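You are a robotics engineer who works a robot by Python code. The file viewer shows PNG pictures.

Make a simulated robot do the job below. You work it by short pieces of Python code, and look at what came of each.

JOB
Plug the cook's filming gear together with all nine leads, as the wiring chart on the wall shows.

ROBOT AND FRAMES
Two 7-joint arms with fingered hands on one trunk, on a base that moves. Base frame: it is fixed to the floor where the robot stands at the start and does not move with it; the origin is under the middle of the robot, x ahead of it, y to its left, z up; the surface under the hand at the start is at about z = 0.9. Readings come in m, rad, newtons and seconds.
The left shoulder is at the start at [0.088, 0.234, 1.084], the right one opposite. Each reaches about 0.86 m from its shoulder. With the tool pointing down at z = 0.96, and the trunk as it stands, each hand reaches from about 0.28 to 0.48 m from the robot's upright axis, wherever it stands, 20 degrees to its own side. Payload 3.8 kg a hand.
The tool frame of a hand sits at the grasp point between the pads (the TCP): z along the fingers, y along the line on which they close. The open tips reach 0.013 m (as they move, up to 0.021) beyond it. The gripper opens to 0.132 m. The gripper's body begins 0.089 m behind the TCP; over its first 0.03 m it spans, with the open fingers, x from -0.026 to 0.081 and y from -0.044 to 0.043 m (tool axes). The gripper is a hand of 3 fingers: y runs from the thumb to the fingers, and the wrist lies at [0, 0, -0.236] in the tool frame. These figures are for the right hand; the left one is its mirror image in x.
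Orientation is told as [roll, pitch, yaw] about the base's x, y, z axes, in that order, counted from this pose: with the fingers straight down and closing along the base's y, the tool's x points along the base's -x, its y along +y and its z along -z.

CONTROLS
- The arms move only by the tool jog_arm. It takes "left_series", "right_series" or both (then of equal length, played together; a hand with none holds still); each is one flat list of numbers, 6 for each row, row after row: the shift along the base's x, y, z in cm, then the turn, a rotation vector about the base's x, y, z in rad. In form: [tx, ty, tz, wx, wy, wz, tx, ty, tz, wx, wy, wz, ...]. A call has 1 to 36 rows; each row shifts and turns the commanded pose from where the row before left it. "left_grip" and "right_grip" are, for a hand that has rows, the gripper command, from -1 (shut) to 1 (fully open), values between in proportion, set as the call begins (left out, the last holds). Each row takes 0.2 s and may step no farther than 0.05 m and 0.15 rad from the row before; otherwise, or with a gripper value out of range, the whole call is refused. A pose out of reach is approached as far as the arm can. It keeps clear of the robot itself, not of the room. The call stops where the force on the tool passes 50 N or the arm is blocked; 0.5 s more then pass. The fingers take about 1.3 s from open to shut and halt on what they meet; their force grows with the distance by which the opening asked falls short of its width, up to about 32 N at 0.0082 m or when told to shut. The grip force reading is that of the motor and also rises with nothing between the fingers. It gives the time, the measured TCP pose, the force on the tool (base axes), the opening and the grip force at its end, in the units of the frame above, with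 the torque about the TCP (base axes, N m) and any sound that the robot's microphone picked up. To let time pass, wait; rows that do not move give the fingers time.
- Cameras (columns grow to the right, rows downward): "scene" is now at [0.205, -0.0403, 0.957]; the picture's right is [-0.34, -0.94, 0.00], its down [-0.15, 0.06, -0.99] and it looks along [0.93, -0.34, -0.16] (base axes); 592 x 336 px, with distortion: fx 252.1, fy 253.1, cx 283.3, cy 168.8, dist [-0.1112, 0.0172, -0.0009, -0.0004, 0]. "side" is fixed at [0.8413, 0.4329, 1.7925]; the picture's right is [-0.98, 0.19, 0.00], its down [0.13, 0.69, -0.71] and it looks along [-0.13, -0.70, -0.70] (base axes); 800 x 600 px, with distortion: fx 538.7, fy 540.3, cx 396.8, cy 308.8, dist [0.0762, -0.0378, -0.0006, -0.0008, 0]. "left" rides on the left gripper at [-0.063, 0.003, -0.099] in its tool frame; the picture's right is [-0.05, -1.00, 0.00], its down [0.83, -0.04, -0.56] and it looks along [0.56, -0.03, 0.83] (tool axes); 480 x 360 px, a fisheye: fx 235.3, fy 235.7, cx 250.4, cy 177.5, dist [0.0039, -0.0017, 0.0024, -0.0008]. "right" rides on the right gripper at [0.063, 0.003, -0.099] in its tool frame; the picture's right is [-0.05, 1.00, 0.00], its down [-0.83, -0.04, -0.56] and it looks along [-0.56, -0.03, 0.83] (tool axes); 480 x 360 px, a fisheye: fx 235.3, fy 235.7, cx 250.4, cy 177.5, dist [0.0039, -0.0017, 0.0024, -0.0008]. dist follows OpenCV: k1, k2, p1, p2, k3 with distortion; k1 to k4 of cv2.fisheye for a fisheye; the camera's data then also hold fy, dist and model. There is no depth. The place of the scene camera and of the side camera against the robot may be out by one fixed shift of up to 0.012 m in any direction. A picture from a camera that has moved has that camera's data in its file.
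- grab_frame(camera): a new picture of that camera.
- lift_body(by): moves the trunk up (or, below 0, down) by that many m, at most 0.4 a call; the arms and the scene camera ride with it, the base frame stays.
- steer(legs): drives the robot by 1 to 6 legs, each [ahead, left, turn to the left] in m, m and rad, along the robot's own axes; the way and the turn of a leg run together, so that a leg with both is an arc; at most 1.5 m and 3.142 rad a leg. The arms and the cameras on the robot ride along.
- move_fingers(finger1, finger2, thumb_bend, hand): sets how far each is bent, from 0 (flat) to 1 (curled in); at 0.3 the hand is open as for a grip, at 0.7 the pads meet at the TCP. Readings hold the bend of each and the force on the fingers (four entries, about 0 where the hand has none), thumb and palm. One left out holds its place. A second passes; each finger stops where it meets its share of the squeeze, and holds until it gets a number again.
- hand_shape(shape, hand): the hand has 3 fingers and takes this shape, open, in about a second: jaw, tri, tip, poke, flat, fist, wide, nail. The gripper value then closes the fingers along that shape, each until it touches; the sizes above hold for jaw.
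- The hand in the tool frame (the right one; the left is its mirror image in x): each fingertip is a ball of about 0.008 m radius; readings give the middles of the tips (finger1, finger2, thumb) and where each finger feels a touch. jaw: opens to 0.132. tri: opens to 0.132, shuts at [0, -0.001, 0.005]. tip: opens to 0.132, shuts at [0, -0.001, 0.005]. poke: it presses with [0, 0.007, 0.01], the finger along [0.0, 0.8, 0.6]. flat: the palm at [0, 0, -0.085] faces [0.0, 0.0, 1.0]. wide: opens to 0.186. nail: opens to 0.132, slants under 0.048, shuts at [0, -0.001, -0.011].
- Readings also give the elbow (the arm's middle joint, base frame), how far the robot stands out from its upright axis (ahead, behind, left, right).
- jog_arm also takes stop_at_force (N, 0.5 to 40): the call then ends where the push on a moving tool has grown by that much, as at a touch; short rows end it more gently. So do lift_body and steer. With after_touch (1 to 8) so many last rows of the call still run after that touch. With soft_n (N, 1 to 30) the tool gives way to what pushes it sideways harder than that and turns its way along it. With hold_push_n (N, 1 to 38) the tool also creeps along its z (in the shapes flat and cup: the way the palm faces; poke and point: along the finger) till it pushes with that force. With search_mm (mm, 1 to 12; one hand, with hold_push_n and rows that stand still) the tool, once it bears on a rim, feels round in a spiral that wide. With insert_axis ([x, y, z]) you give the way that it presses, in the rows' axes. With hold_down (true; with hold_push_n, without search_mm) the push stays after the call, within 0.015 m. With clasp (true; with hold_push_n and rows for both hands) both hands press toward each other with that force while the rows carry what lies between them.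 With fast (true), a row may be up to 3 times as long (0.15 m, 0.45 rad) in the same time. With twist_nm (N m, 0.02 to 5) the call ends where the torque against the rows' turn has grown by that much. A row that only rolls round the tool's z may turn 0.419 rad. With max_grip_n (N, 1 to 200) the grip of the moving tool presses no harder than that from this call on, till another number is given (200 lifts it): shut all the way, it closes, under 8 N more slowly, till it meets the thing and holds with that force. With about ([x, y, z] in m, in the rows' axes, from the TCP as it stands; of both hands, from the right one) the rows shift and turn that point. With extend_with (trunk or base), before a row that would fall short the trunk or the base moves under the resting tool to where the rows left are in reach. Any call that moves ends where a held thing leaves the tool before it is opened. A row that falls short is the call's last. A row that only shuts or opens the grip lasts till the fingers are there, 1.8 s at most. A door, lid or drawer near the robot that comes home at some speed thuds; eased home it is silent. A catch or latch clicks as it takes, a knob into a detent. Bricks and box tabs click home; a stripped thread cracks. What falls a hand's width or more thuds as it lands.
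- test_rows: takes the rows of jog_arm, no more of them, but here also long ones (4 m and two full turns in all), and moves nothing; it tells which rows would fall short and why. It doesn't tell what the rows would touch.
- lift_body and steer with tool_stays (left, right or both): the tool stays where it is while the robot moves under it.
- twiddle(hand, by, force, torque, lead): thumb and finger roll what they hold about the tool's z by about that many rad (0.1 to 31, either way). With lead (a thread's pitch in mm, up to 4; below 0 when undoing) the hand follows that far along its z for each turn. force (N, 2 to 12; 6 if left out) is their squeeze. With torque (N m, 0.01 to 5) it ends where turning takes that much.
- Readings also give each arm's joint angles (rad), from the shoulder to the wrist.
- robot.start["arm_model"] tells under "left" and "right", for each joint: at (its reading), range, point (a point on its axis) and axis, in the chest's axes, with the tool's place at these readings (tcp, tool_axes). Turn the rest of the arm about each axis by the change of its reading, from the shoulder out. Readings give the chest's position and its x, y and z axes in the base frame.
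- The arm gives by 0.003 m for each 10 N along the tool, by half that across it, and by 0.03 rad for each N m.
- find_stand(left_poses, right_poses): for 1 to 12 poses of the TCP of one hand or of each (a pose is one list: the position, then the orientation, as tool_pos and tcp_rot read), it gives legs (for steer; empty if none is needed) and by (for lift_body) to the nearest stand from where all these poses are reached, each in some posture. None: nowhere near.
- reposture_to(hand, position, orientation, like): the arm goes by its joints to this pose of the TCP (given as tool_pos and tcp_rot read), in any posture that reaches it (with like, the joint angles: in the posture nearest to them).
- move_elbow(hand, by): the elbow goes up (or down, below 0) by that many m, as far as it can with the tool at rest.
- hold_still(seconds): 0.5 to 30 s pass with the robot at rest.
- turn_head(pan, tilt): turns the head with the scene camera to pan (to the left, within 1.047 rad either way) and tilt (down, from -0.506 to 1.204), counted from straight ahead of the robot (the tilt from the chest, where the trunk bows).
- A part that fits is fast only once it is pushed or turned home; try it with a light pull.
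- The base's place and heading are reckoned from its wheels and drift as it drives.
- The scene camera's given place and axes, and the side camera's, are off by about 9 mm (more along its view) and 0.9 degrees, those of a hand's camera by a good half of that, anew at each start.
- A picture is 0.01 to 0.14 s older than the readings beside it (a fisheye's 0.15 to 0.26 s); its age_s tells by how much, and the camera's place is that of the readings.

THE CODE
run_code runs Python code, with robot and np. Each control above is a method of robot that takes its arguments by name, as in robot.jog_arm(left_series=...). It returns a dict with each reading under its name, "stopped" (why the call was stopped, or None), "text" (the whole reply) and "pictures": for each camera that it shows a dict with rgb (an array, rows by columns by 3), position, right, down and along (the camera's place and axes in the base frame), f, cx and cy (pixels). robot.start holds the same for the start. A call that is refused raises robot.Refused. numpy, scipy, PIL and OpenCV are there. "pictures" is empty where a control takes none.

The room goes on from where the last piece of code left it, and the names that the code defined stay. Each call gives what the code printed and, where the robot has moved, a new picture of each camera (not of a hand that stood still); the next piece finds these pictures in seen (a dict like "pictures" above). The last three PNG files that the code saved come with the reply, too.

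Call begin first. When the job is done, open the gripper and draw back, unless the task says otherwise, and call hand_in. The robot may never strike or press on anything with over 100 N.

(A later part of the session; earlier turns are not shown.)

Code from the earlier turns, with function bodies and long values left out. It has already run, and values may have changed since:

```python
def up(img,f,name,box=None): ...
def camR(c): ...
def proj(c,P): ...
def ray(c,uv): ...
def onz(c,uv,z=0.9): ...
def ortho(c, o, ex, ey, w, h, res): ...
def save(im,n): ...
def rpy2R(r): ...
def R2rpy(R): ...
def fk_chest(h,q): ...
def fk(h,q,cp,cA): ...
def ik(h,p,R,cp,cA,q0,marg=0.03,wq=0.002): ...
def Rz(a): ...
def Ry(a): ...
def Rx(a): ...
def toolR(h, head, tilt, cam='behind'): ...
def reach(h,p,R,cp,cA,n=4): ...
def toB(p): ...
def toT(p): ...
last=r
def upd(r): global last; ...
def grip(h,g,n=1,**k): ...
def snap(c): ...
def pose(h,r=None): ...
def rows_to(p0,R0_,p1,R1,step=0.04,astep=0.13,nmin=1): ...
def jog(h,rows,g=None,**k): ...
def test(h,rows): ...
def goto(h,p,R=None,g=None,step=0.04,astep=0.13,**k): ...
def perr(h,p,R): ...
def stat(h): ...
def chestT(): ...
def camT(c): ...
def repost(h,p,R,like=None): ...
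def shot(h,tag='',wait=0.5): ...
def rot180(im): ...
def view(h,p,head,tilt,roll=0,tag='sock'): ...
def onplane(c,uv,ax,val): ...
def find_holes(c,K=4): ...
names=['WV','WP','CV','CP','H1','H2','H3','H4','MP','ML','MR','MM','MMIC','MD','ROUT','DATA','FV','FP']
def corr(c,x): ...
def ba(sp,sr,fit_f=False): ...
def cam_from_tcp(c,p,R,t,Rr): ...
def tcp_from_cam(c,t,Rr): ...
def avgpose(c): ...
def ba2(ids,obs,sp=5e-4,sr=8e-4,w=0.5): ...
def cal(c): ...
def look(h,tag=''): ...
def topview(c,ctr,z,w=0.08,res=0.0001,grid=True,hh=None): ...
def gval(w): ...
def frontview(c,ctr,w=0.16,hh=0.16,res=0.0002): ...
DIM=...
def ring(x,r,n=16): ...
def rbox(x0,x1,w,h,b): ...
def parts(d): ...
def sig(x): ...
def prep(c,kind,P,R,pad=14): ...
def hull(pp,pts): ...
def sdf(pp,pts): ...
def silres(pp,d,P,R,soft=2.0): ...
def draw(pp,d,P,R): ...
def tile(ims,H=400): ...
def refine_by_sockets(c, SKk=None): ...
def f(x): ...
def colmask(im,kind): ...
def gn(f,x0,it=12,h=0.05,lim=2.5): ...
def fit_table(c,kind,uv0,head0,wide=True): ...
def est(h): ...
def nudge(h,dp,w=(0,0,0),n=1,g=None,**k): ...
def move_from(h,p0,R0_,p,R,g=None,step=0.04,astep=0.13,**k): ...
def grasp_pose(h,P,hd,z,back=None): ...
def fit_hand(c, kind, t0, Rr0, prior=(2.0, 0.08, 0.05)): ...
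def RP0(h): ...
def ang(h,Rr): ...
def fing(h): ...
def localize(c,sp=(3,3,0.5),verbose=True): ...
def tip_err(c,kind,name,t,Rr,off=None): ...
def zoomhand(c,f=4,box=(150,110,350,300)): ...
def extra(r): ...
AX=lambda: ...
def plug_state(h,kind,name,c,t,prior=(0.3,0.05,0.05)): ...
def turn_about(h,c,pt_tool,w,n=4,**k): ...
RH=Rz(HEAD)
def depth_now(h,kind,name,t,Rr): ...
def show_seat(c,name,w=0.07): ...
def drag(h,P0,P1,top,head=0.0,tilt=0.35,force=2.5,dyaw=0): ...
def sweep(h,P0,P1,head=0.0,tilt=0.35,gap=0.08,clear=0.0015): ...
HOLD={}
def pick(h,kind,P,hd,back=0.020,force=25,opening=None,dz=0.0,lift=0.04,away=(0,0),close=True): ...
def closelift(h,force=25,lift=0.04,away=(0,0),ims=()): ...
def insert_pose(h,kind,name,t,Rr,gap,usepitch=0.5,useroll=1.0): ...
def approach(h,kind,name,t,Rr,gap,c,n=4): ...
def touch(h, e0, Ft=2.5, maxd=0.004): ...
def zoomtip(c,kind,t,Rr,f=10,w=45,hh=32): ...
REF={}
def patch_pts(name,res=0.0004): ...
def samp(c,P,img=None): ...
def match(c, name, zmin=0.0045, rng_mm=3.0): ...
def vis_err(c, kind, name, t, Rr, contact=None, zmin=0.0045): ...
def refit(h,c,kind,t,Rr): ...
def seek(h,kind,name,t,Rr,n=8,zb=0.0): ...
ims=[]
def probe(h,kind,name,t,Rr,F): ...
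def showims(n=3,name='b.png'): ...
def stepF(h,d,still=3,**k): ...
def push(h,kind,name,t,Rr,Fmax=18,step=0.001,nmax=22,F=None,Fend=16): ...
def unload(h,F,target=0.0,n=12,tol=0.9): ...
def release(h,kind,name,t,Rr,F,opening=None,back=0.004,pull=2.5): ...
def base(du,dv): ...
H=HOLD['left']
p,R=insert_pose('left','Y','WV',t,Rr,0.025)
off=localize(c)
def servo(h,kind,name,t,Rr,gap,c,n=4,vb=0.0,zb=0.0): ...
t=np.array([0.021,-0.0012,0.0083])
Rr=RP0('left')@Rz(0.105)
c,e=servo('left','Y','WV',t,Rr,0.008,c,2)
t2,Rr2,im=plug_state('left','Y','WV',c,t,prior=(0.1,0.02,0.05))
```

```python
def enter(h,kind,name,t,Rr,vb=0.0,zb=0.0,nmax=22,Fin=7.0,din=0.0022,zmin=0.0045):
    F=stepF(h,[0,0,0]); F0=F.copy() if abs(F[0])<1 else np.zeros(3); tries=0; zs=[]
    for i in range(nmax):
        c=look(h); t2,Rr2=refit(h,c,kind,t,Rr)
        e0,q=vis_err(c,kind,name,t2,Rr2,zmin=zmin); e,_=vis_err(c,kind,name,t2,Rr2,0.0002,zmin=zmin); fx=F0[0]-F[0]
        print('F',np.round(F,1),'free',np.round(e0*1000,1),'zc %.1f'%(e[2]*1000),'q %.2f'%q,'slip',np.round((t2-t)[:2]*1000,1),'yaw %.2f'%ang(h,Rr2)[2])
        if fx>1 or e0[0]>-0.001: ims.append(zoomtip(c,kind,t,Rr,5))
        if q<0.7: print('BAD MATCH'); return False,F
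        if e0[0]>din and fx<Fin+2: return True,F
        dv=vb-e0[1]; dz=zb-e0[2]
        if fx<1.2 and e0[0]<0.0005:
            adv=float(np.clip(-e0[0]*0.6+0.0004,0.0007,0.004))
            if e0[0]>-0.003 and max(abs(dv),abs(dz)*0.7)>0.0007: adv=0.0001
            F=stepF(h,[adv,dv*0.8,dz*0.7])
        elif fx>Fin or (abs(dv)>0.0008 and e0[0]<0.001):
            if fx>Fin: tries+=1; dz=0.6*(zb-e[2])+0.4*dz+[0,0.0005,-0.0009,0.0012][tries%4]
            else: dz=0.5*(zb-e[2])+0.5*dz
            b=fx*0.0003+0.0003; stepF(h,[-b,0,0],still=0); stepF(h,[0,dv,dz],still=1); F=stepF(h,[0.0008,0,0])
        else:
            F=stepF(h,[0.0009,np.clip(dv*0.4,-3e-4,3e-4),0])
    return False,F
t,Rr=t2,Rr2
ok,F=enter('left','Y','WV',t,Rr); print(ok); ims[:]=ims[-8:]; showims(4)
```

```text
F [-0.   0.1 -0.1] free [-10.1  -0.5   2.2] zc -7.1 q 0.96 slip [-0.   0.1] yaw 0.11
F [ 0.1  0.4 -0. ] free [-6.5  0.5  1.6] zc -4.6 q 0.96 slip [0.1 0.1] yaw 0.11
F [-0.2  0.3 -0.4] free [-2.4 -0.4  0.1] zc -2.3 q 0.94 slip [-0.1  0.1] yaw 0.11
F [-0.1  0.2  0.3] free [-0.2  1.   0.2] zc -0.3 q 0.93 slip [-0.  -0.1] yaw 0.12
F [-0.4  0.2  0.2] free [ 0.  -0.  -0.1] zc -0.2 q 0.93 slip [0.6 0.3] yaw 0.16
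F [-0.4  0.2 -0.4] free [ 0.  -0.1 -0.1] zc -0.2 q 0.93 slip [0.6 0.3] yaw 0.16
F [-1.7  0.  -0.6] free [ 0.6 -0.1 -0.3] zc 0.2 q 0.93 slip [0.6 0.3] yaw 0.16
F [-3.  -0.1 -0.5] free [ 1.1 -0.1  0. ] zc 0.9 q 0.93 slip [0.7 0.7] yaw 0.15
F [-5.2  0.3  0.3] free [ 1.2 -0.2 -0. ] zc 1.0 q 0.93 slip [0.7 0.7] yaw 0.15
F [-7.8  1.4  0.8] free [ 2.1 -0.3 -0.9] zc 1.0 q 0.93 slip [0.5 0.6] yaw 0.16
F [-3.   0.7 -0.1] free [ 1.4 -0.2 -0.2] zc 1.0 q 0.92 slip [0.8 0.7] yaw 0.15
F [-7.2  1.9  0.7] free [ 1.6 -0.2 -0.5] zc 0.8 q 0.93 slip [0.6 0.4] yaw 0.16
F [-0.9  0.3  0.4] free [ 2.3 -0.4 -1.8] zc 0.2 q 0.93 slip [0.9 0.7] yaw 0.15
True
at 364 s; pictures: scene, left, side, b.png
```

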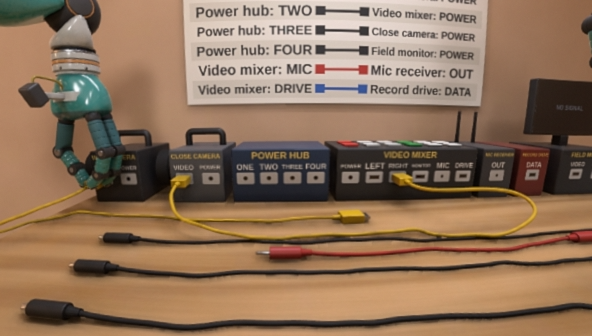

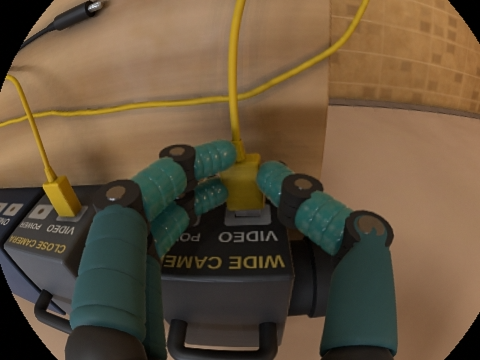

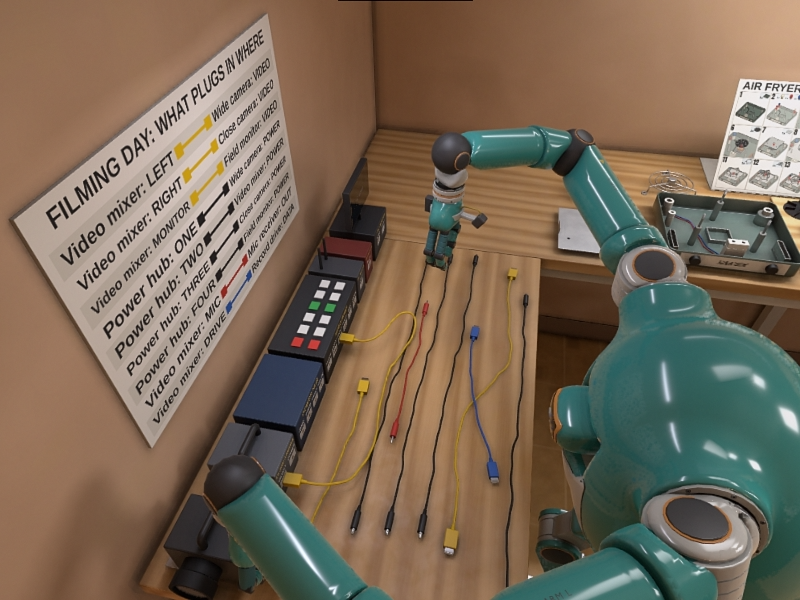

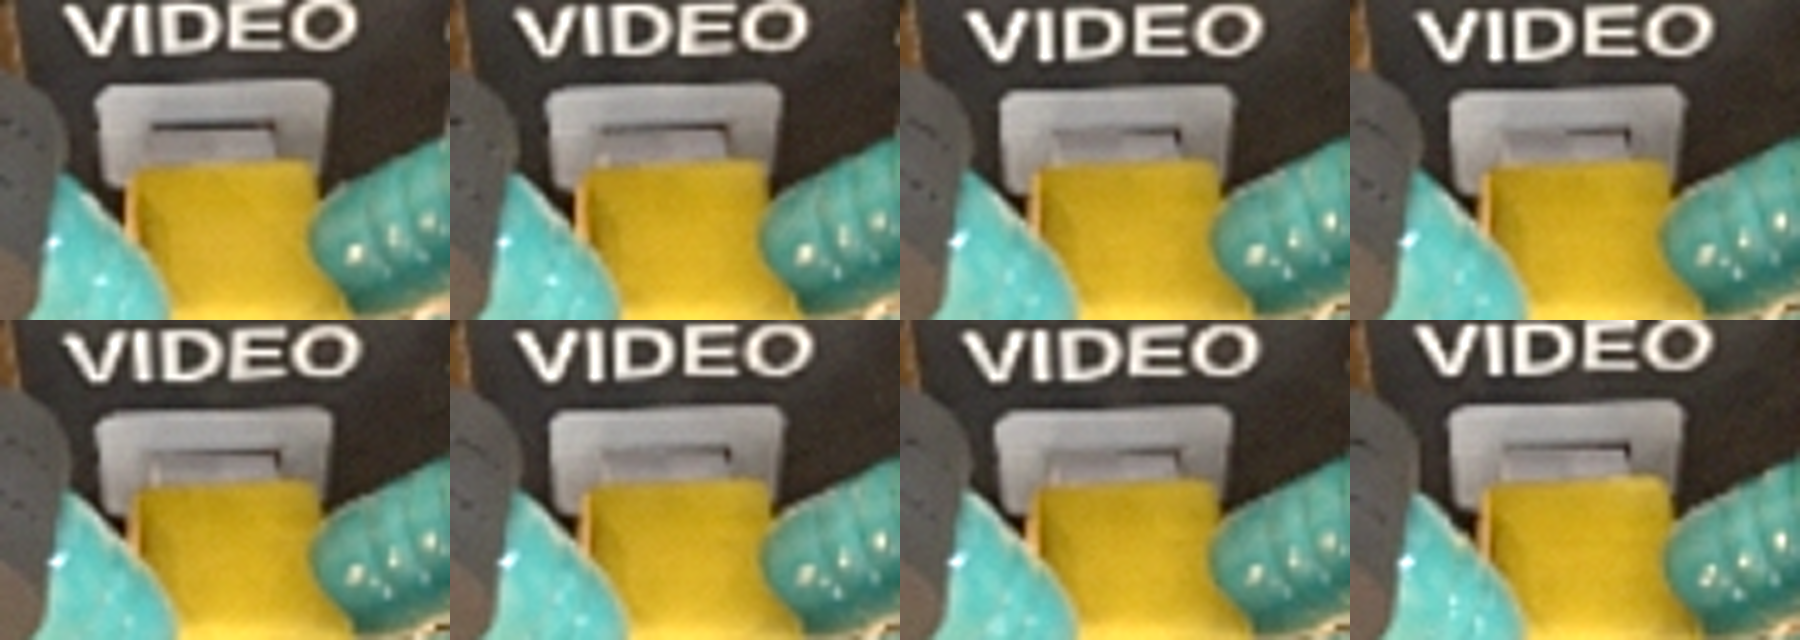

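```python
stepF('left',[-0.004,0,0]); c=look('left')
t,Rr,im=plug_state('left','Y','WV',c,t,prior=(0.1,0.02,0.05))
c,e=servo('left','Y','WV',t,Rr,0.003,c,3,vb=-0.0005)
ok,F=enter('left','Y','WV',t,Rr,vb=-0.0006,din=0.0026,Fin=9); print(ok); ims[:]=ims[-8:]; showims(4); save(im,'a.png')
```

```text
inhand [21.9519 -0.6375  7.9774] [ 0.0283 -0.0138  0.1509] tip err [-0.3559 -0.6037 -0.8946] plug rpy [ 0.0238 -0.0131  0.0474] F [-0.2147  0.0728 -0.33  ]
servo err [-1.79 -0.58 -0.89] q 0.94
servo err [-2.81 -0.35 -0.45] q 0.93
servo err [-3.13 -0.58  0.29] q 0.93
F [ 0.1 -0.1 -0. ] free [-3.1 -0.7  0.3] zc -2.8 q 0.93 slip [ 0.1 -0. ] yaw 0.15
F [ 0.1  0.3 -0.1] free [-1.2 -1.   1.2] zc -0.1 q 0.92 slip [0.1 0.1] yaw 0.15
F [-0.1  0.2 -0.3] free [-0.9  0.3 -0.1] zc -1.1 q 0.92 slip [ 0. -0.] yaw 0.15
F [-0.  -0.2 -0.2] free [-0.4 -1.  -0.6] zc -1.1 q 0.92 slip [0.1 0.1] yaw 0.15
F [-0.2  0.2  0.1] free [-0.4 -0.9 -0.6] zc -1.2 q 0.92 slip [0.1 0.1] yaw 0.15
F [-2.3  0.3 -1. ] free [-0.3  0.1  0.8] zc 0.3 q 0.92 slip [-0.5  0.3] yaw 0.15
F [-2.1  0.5 -1.3] free [ 0.9 -0.4  0.2] zc 0.9 q 0.92 slip [-0.5  0.3] yaw 0.15
F [-2.9  0.4 -1.2] free [ 1.2 -0.4  0.2] zc 1.3 q 0.92 slip [-0.5  0.3] yaw 0.15
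F [-4.5  0.1 -1.6] free [ 2.1 -0.6  0.1] zc 1.9 q 0.93 slip [-0.8  0.3] yaw 0.15
F [-5.6  0.1 -0.8] free [ 2.2 -0.7 -0.1] zc 1.9 q 0.92 slip [-0.8  0.4] yaw 0.15
F [-8.3 -0.4 -1.3] free [ 1.8 -0.4  0.8] zc 2.4 q 0.93 slip [-1.   0.3] yaw 0.15
F [-10.9  -0.1  -0.2] free [ 1.3 -0.4  1.2] zc 2.3 q 0.93 slip [-1.   0.4] yaw 0.15
F [-2.5  0.8  0.2] free [ 1.6 -0.8 -0.2] zc 1.2 q 0.93 slip [-0.3  0.3] yaw 0.15
F [-5.2  0.5  0.3] free [ 1.5 -0.8 -0.2] zc 1.1 q 0.93 slip [-0.4  0.4] yaw 0.15
F [-7.7  0.5  0.6] free [ 1.6 -0.7 -0.2] zc 1.2 q 0.93 slip [-0.5  0.4] yaw 0.15
F [-10.4   0.3   1.3] free [ 2.  -0.7 -0.4] zc 1.4 q 0.93 slip [-0.7  0.5] yaw 0.15
F [-5.2  1.1  0.9] free [ 2.3 -1.2 -1.5] zc 0.5 q 0.93 slip [-0.2  0.4] yaw 0.15
F [-5.7  0.9  1.6] free [ 2.4 -1.2 -1.8] zc 0.4 q 0.93 slip [-0.1  0.5] yaw 0.15
F [-8.1  0.4  1.8] free [ 2.4 -1.1 -1.9] zc 0.2 q 0.93 slip [-0.1  0.5] yaw 0.15
F [-10.5   0.9   1.9] free [ 2.3 -1.  -1.8] zc 0.2 q 0.93 slip [-0.1  0.5] yaw 0.15
F [-4.5 -0.9 -0.1] free [ 1.2 -1.1 -0.4] zc 0.5 q 0.92 slip [-0.1  1. ] yaw 0.14
F [-7.6 -0.3  0.7] free [ 1.1 -0.9 -0.4] zc 0.5 q 0.92 slip [-0.3  0.8] yaw 0.15
False
at 403 s; pictures: scene, left, side, b.png, a.png
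```

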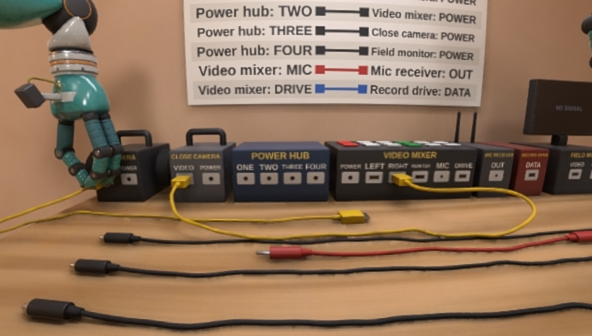

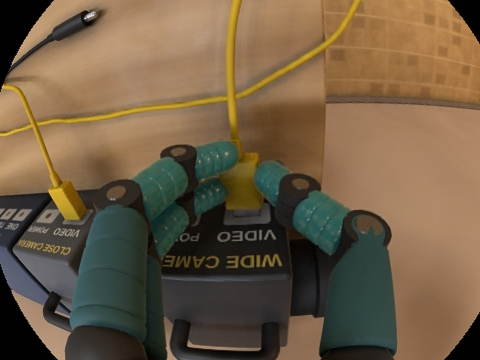

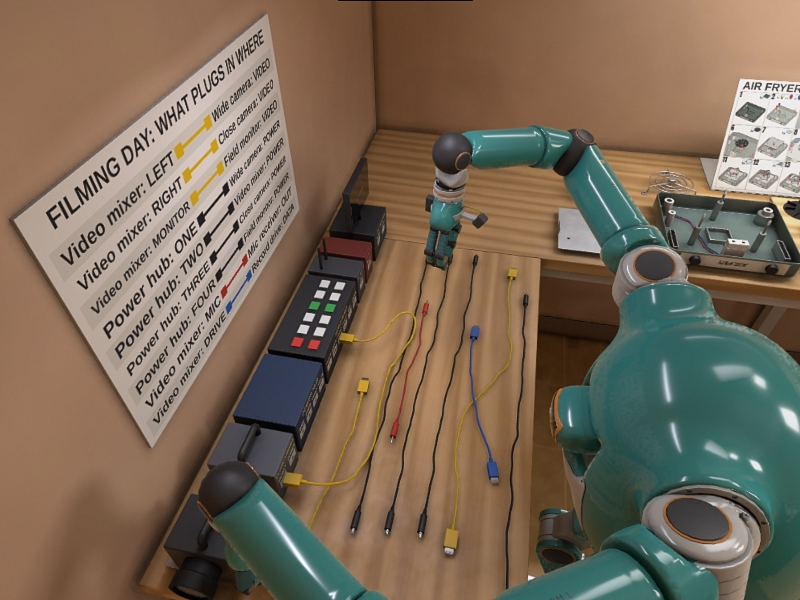

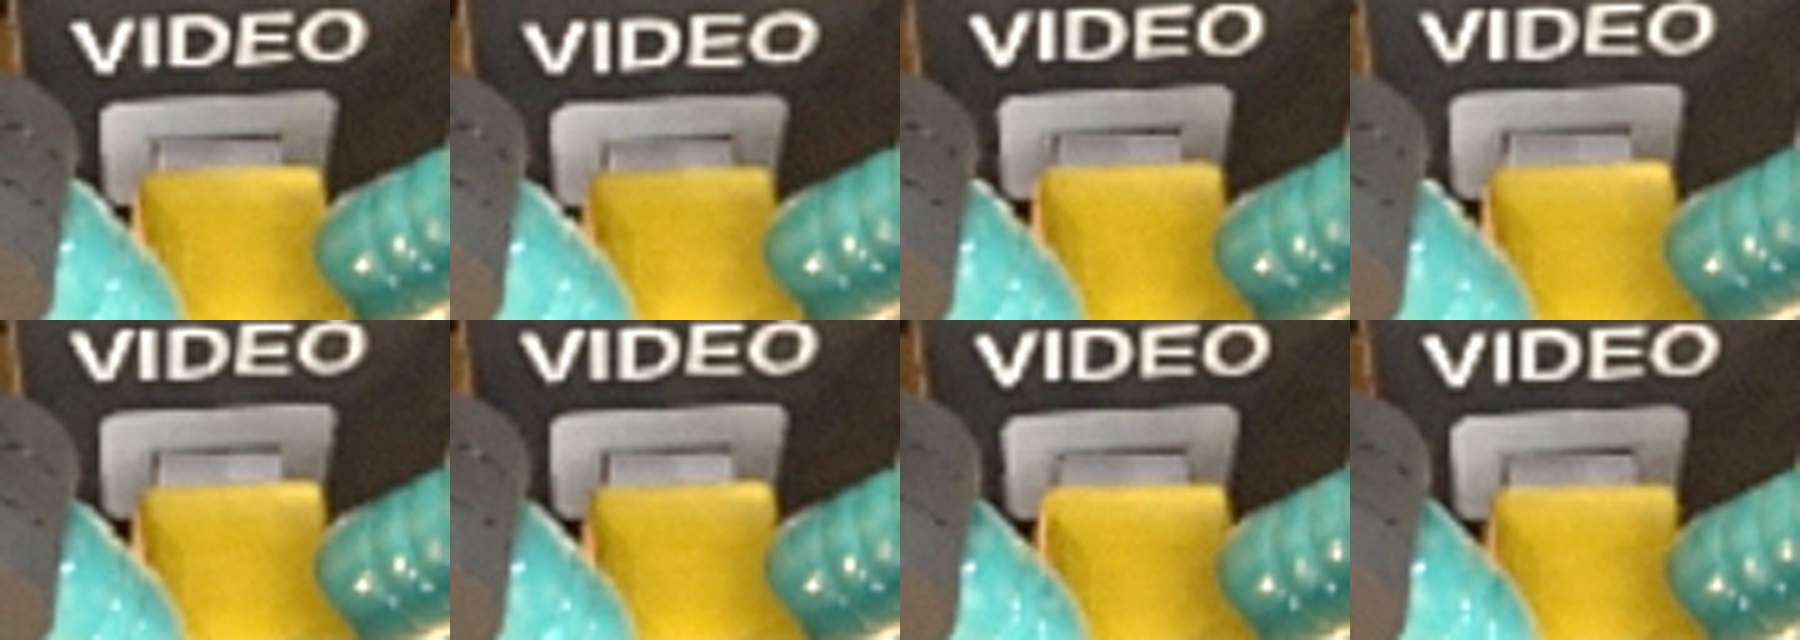

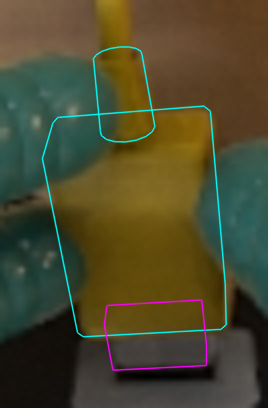

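```python
for i in range(3): print(stepF('left',[-0.002,0,0]))
nudge('left',[-0.012,0,0],n=3); c=look('left'); fing('left')
t2,Rr2,im=plug_state('left','Y','WV',c,t,prior=(1.5,0.5,0.1))
sc=camT(snap('scene')); sd=camT(snap('side'))
save(tile([zoomhand(c),im],700),'a.png'); up(sc['rgb'],6,'b.png',(20,130,160,230))
```

```text
[-6.586  -0.5243  1.05  ]
[-1.9066 -0.8598  0.15  ]
[-0.0574 -0.7895 -0.57  ]
left gap 0.0125 gf 17.2 ff [6.8, 10.6, 0.0, 0.1, 15.0, 0.0] tips [[-0.0124, 0.0117, 0.0028], [0.012, 0.0169, 0.0057], [0.0002, -0.013, 0.0027]] F [ 0.27   -0.6458 -0.6   ] M [0.0277 0.0116 0.02  ]
inhand [22.2294  0.1654  7.2678] [ 0.0299 -0.0788  0.1462] tip err [-11.099   -0.8421   0.4767] plug rpy [-0.0004 -0.0774 -0.0077] F [-0.5541 -0.4376 -0.18  ]
at 407 s; pictures: scene, left, side, a.png, b.png
```

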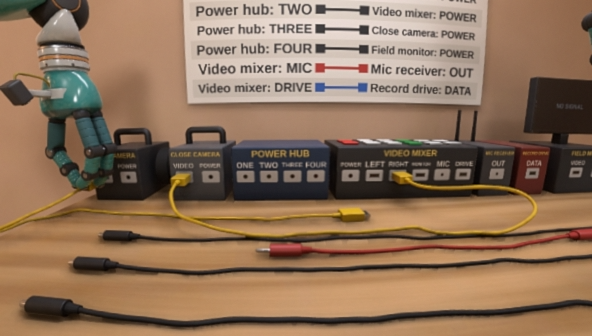

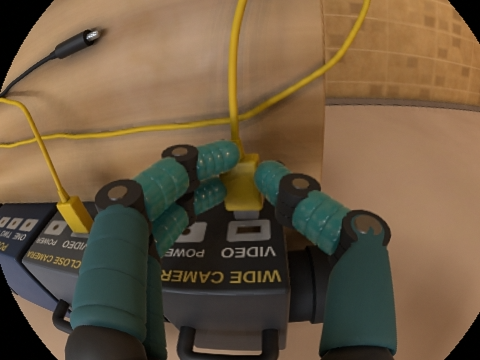

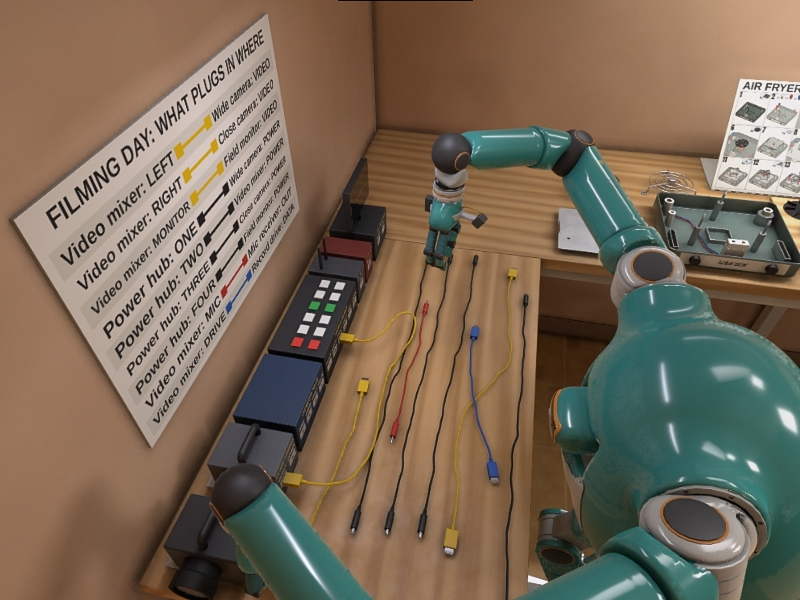

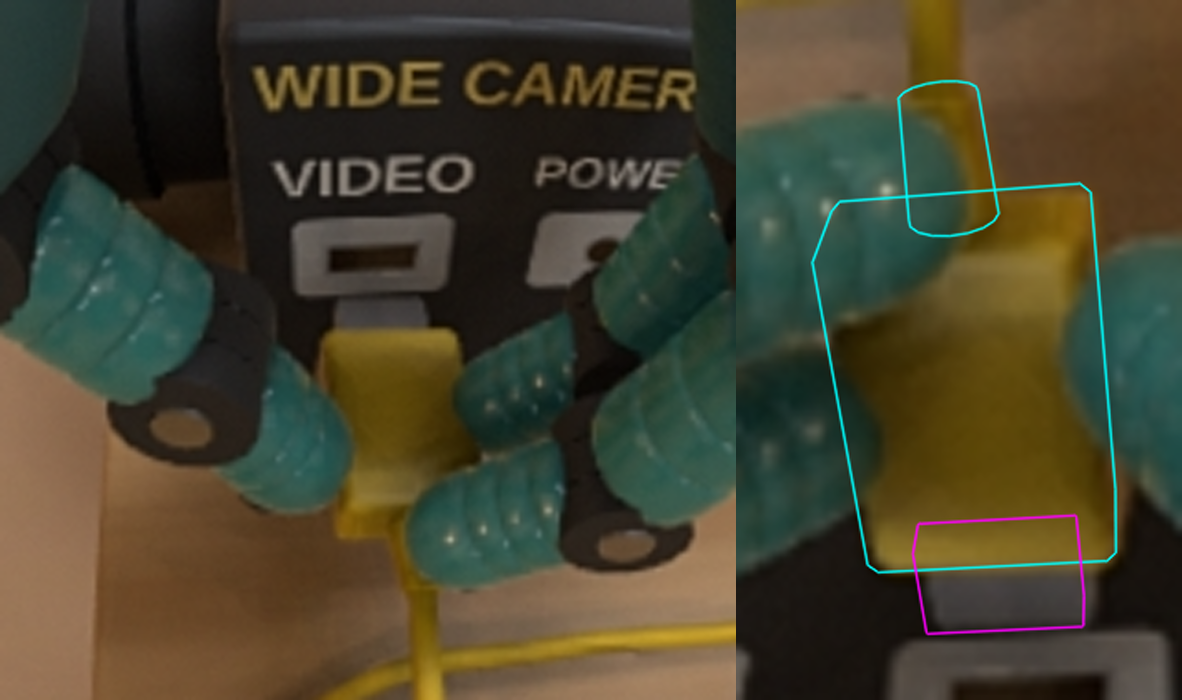

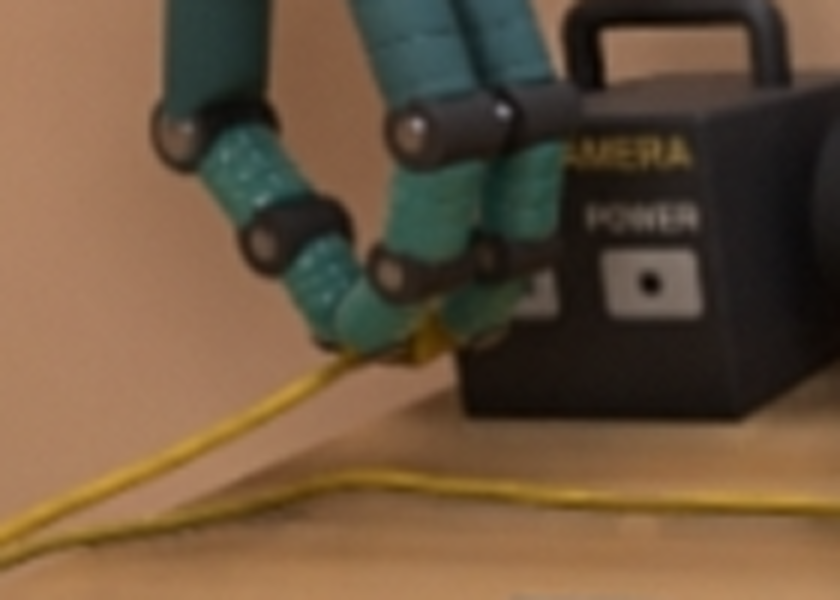

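```python
goto('left',[0.765,0.435,0.945],toolR('left',-0.15,0),step=0.015)
goto('left',[0.765,0.435,0.922],step=0.006)
r=nudge('left',[0,0,-0.012],n=10,stop_at_force=2); fing('left')
grip('left',gval(0.028)); c=look('left'); fing('left')
P,hd,im=fit_table(c,'Y',c['tcp']+c['R']@np.array([0.022,0,0]),0.0); print(P,hd,c['R'].T@(P-c['tcp']))
save(tile([zoomhand(c),im],600),'a.png')
```

```text
STOPPED: stopped in row 5 (left hand): the force on the tool changed by as much as was asked; the commanded pose now lies on the row's line, as far along as the tool got
left gap 0.0121 gf 18.8 ff [8.1, 11.6, 0.1, 0.0, 17.1, 0.1] tips [[-0.0124, 0.0117, 0.0028], [0.0115, 0.0162, 0.0064], [0.0002, -0.013, 0.0027]] F [-0.4848  0.1225  1.    ] M [0.003  0.0446 0.03  ]
left gap 0.03 gf 0.1 ff [0.0, 0.2, 0.0, 0.0, 0.0, 0.0] tips [[-0.0122, 0.0217, 0.0059], [0.0122, 0.0214, 0.0055], [-0.0006, -0.0238, 0.0037]] F [ 0.0855 -0.723  -0.9   ] M [-0.0277 -0.0116 -0.02  ]
[0.7892 0.4178 0.906 ] -0.5306821091916363 [0.0265 0.0125 0.0115]
at 413 s; pictures: scene, left, side, a.png
```

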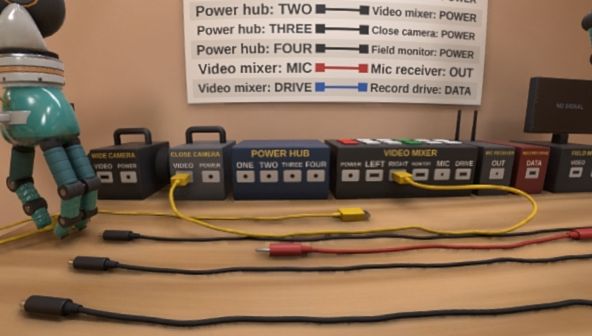

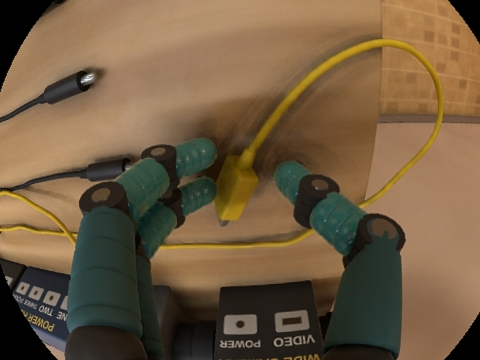

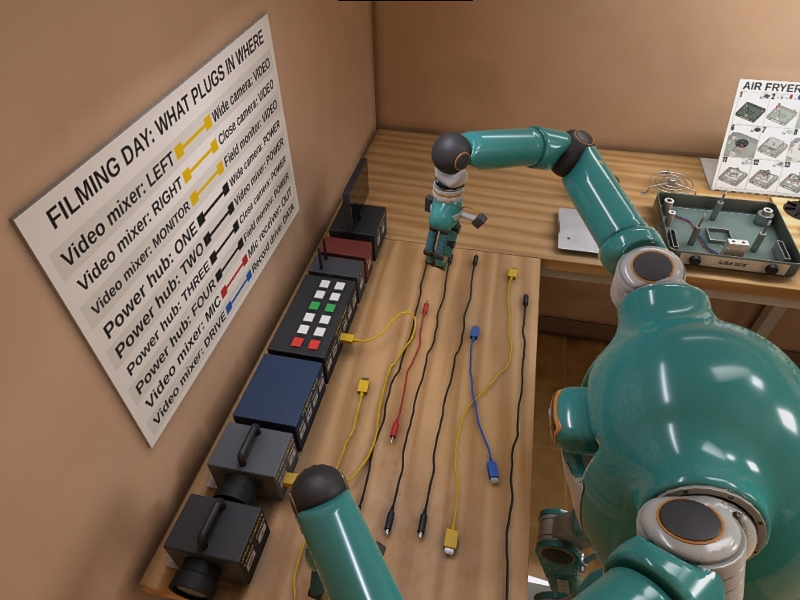

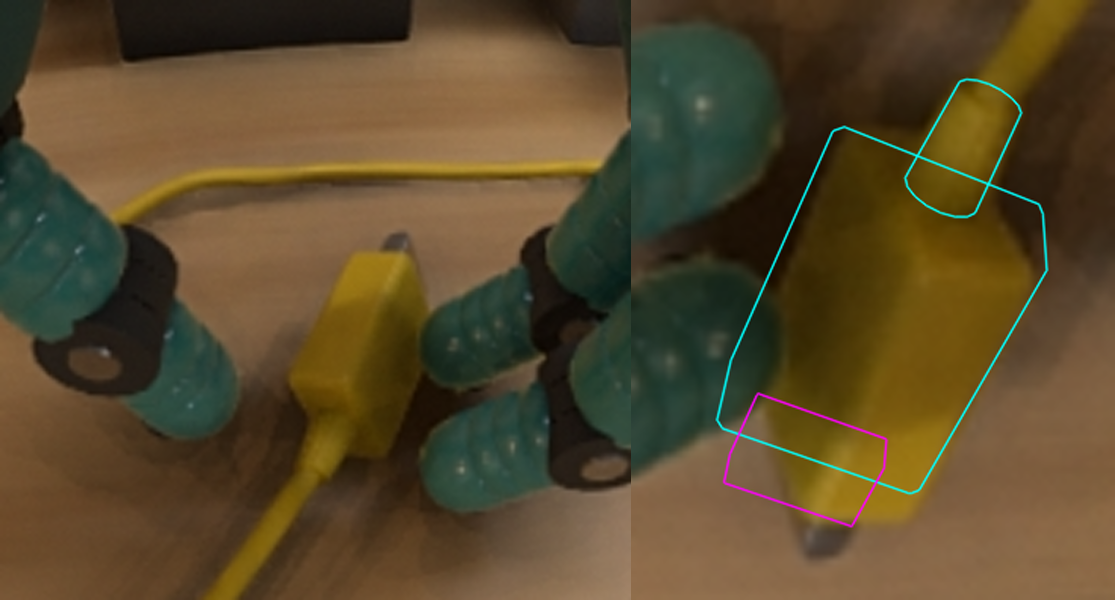

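```python
nudge('left',[0,0.008,0.002],n=3,g=gval(0.046)); upd(robot.hold_still(seconds=0.5))
nudge('left',[0.004,0.012,0.002],n=6); c=look('left'); a=zoomhand(c)
nudge('left',[0,0,0.05],n=4); c=look('left'); save(np.hstack([a,topview(c,[0.77,0.45],0.905,0.19,0.00025)]),'a.png')
```

```text
at 418 s; pictures: scene, left, side, a.png
```

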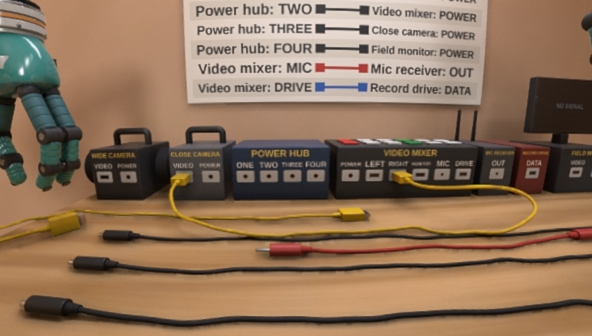

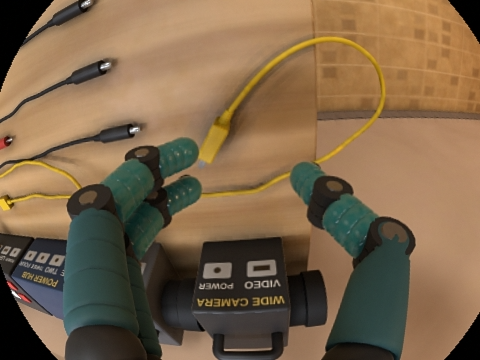

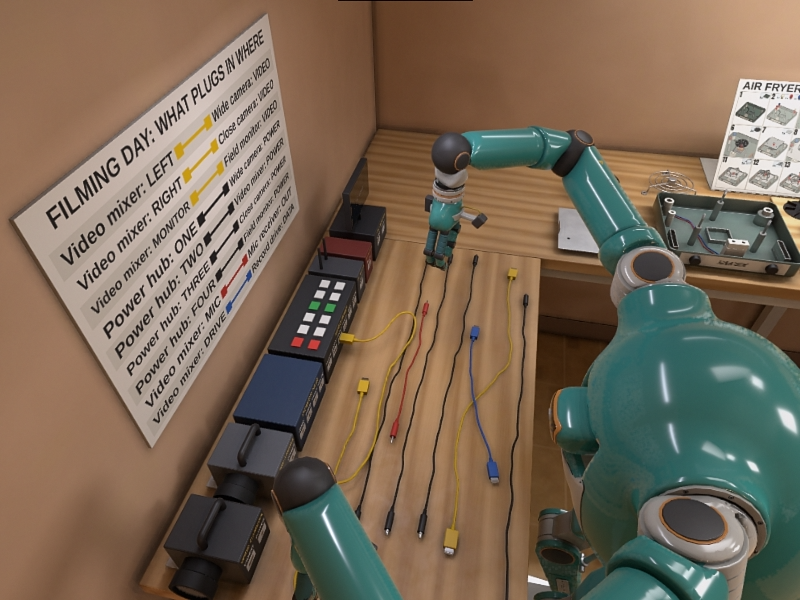

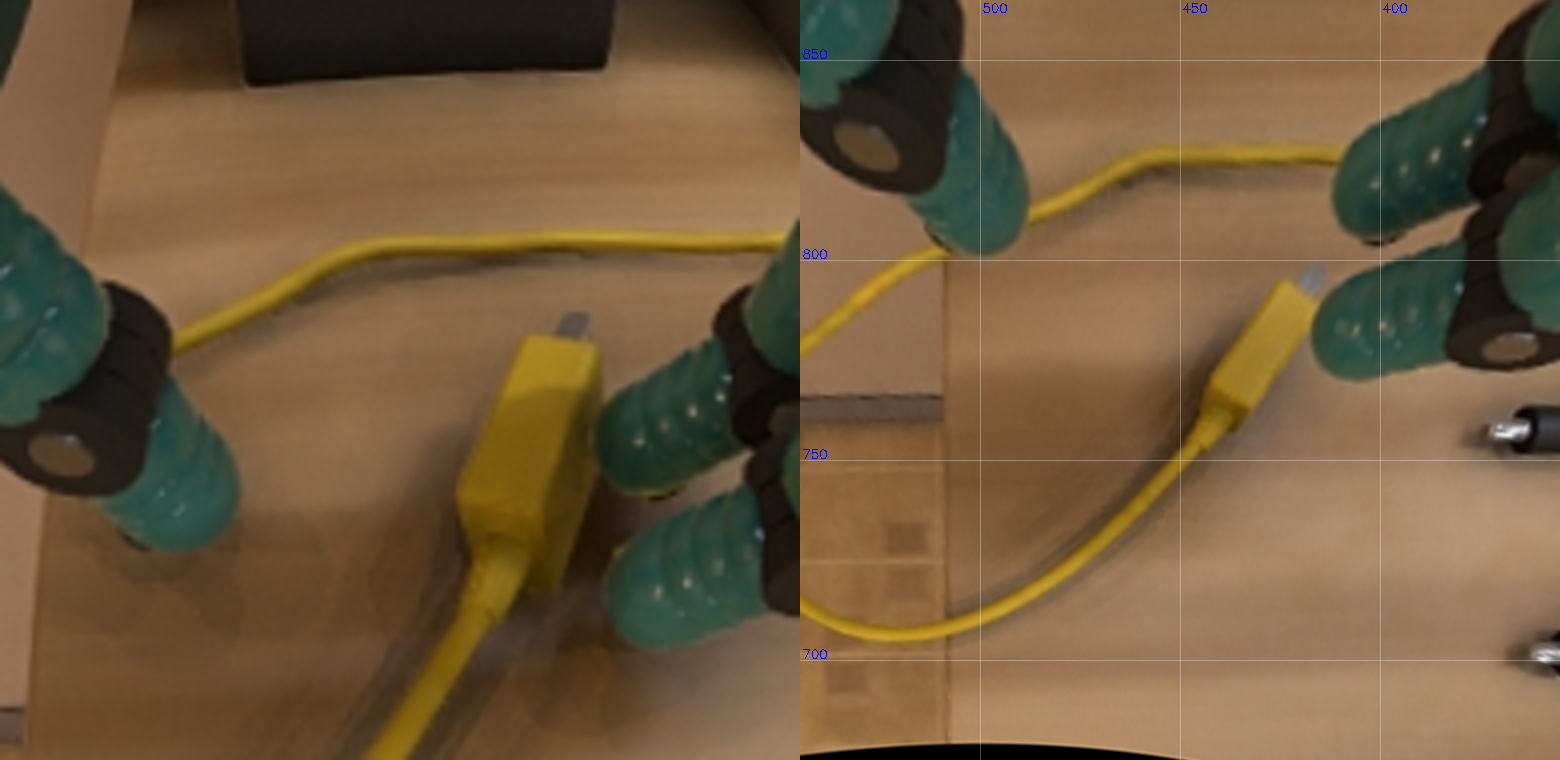

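```python
ctr=onz(c,proj(c,[[0.7775,0.429,0.905]]),0.9215)[0]; print(ctr)
hd=-0.62; R=toolR('left',hd,0); nl=Rz(hd)[:,1]
gap=0.08; ball=np.array([0,-(gap/2+0.009),0.004])
at=lambda P,z: np.array([P[0],P[1],z])-R@ball
S0=ctr+nl*0.02
goto('left',at(S0,0.96),R,g=gval(gap)); goto('left',at(S0,0.9245),R,step=0.01); c=look('left'); print(c['tcp']+c['R']@ball); a=zoomhand(c,3,(110,90,390,300))
nudge('left',-nl*0.028,n=8,stop_at_force=4); c=look('left'); b=zoomhand(c,3,(110,90,390,300))
nudge('left',[0,0,0.04],n=4); c=look('left'); save(np.hstack([a,b]),'b.png'); save(topview(c,[0.77,0.43],0.905,0.19,0.00025),'a.png')
```

```text
[0.7702 0.4327 0.9215]
[0.7822 0.4484 0.9252]
at 425 s; pictures: scene, left, side, b.png, a.png
```

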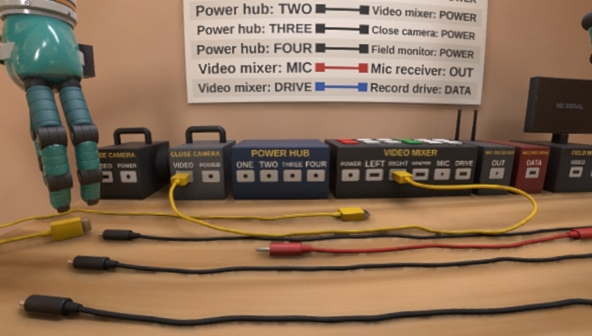

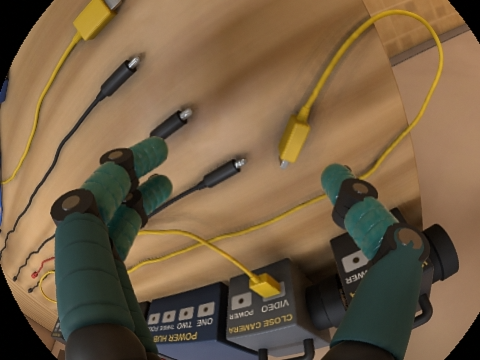

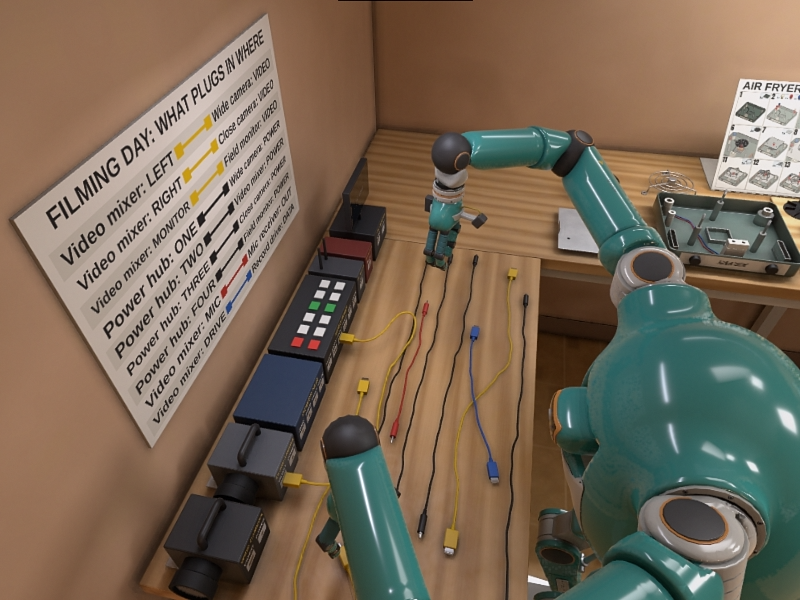

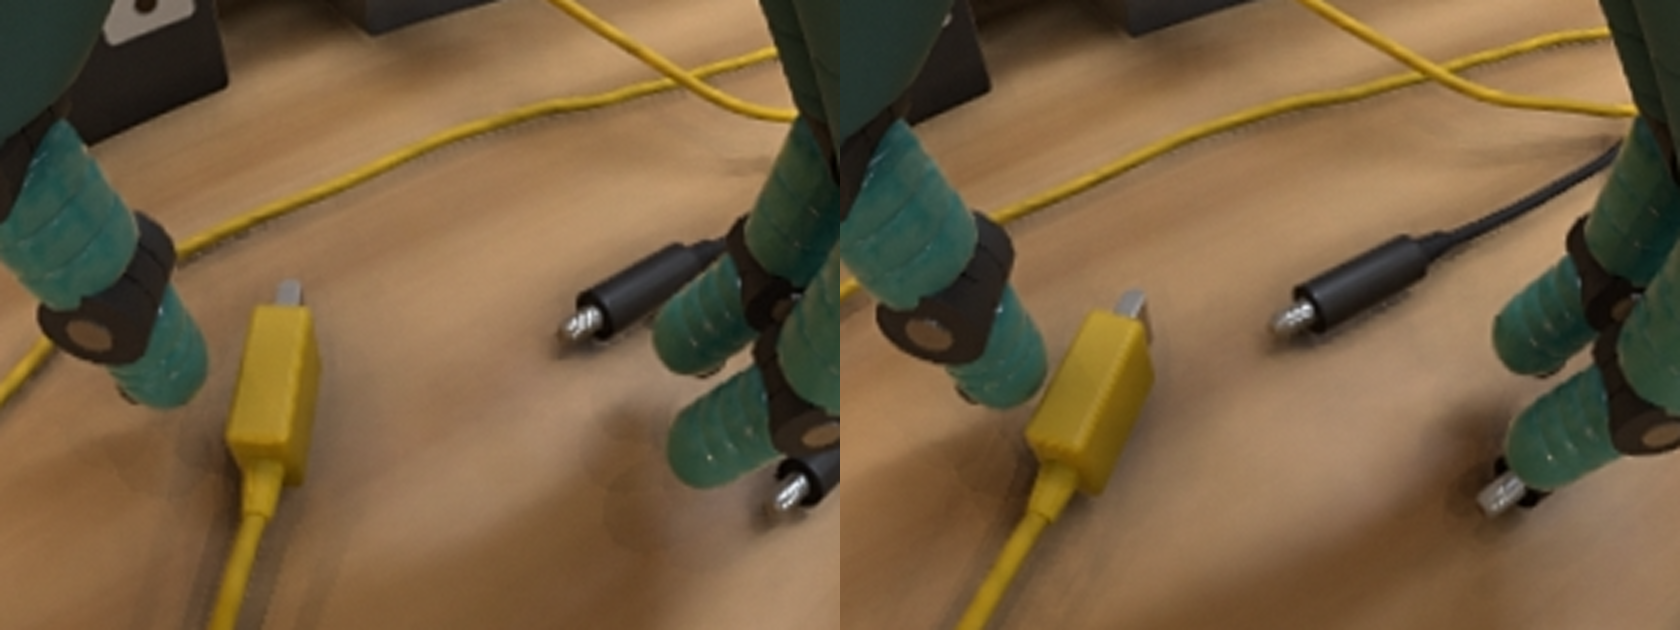

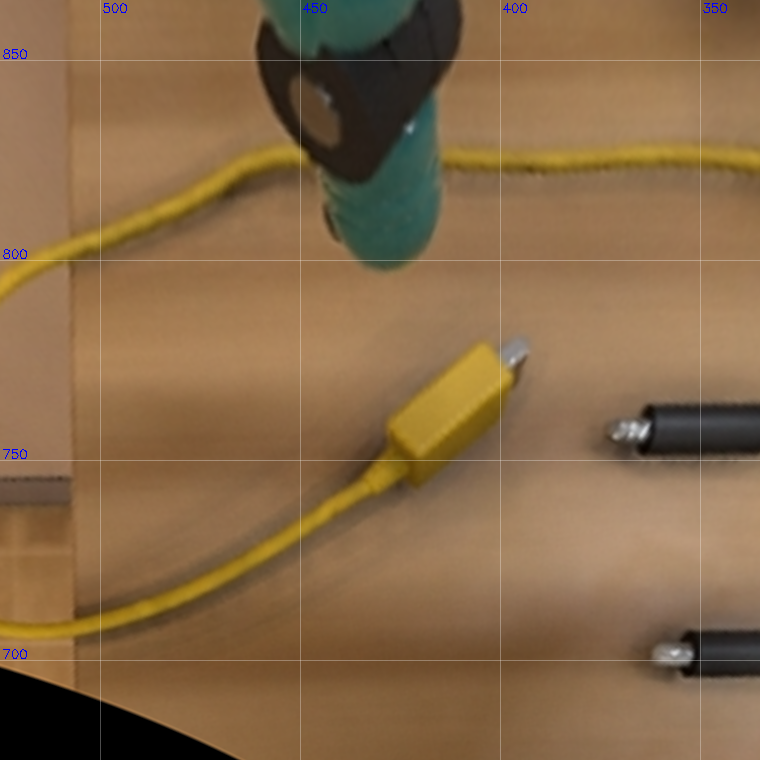

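```python
ctr=onz(c,proj(c,[[0.7655,0.4135,0.905]]),0.9215)[0]; print(ctr)
hd=-0.83; R=Rz(hd)@Rx(-0.12)@toolR('left',0,0); nl=Rz(hd)[:,1]
at=lambda P,z: np.array([P[0],P[1],z])-R@ball
S0=ctr+nl*0.002
goto('left',at(S0,0.96),R); goto('left',at(S0,0.936),R,step=0.01); c=look('left'); b0=c['tcp']+c['R']@ball; print(b0)
nudge('left',np.r_[(S0-b0)[:2],0]); nudge('left',[0,0,-0.012],n=10,stop_at_force=1.5); fing('left'); c=look('left'); print(c['tcp']+c['R']@ball); a=zoomhand(c,2,(150,90,420,300)); L=[a]
for k,(ds,dz) in enumerate(((0.006,0.001),(0.006,0.0),(0.006,-0.002),(0.005,-0.004),(0.003,-0.004))):
    r=nudge('left',-nl*ds+[0,0,dz],n=3,stop_at_force=5); c=look('left'); print(toT(last['left_force']),c['tcp']+c['R']@ball); L.append(zoomhand(c,2,(150,90,420,300)))
save(np.vstack([np.hstack(L[:3]),np.hstack(L[3:])]),'b.png')
```

```text
[0.757  0.4146 0.9215]
[0.7615 0.4132 0.9349]
STOPPED: stopped in row 6 (left hand): the force on the tool changed by as much as was asked; the commanded pose now lies on the row's line, as far along as the tool got
left gap 0.079 gf 0.1 ff [0.0, 0.0, 0.0, 0.1, 0.2, 0.1] tips [[-0.0112, 0.0472, 0.0048], [0.0116, 0.048, 0.005], [0.0001, -0.0485, 0.0043]] F [-0.3154 -0.0235  0.8   ] M [ 0.0101 -0.05    0.04  ]
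[0.7571 0.4166 0.9305]
[-0.6761 -0.7162 -0.6   ] [0.754  0.4123 0.9316]
[-0.8085  0.6375  0.5   ] [0.7487 0.4082 0.9314]
[ 0.0537  0.1308 -0.1   ] [0.744  0.4052 0.9281]
[ 0.208  -0.2382 -0.2   ] [0.7405 0.4022 0.9269]
[-0.3221 -0.785   0.    ] [0.7374 0.3998 0.9209]
at 437 s; pictures: scene, left, side, b.png
```

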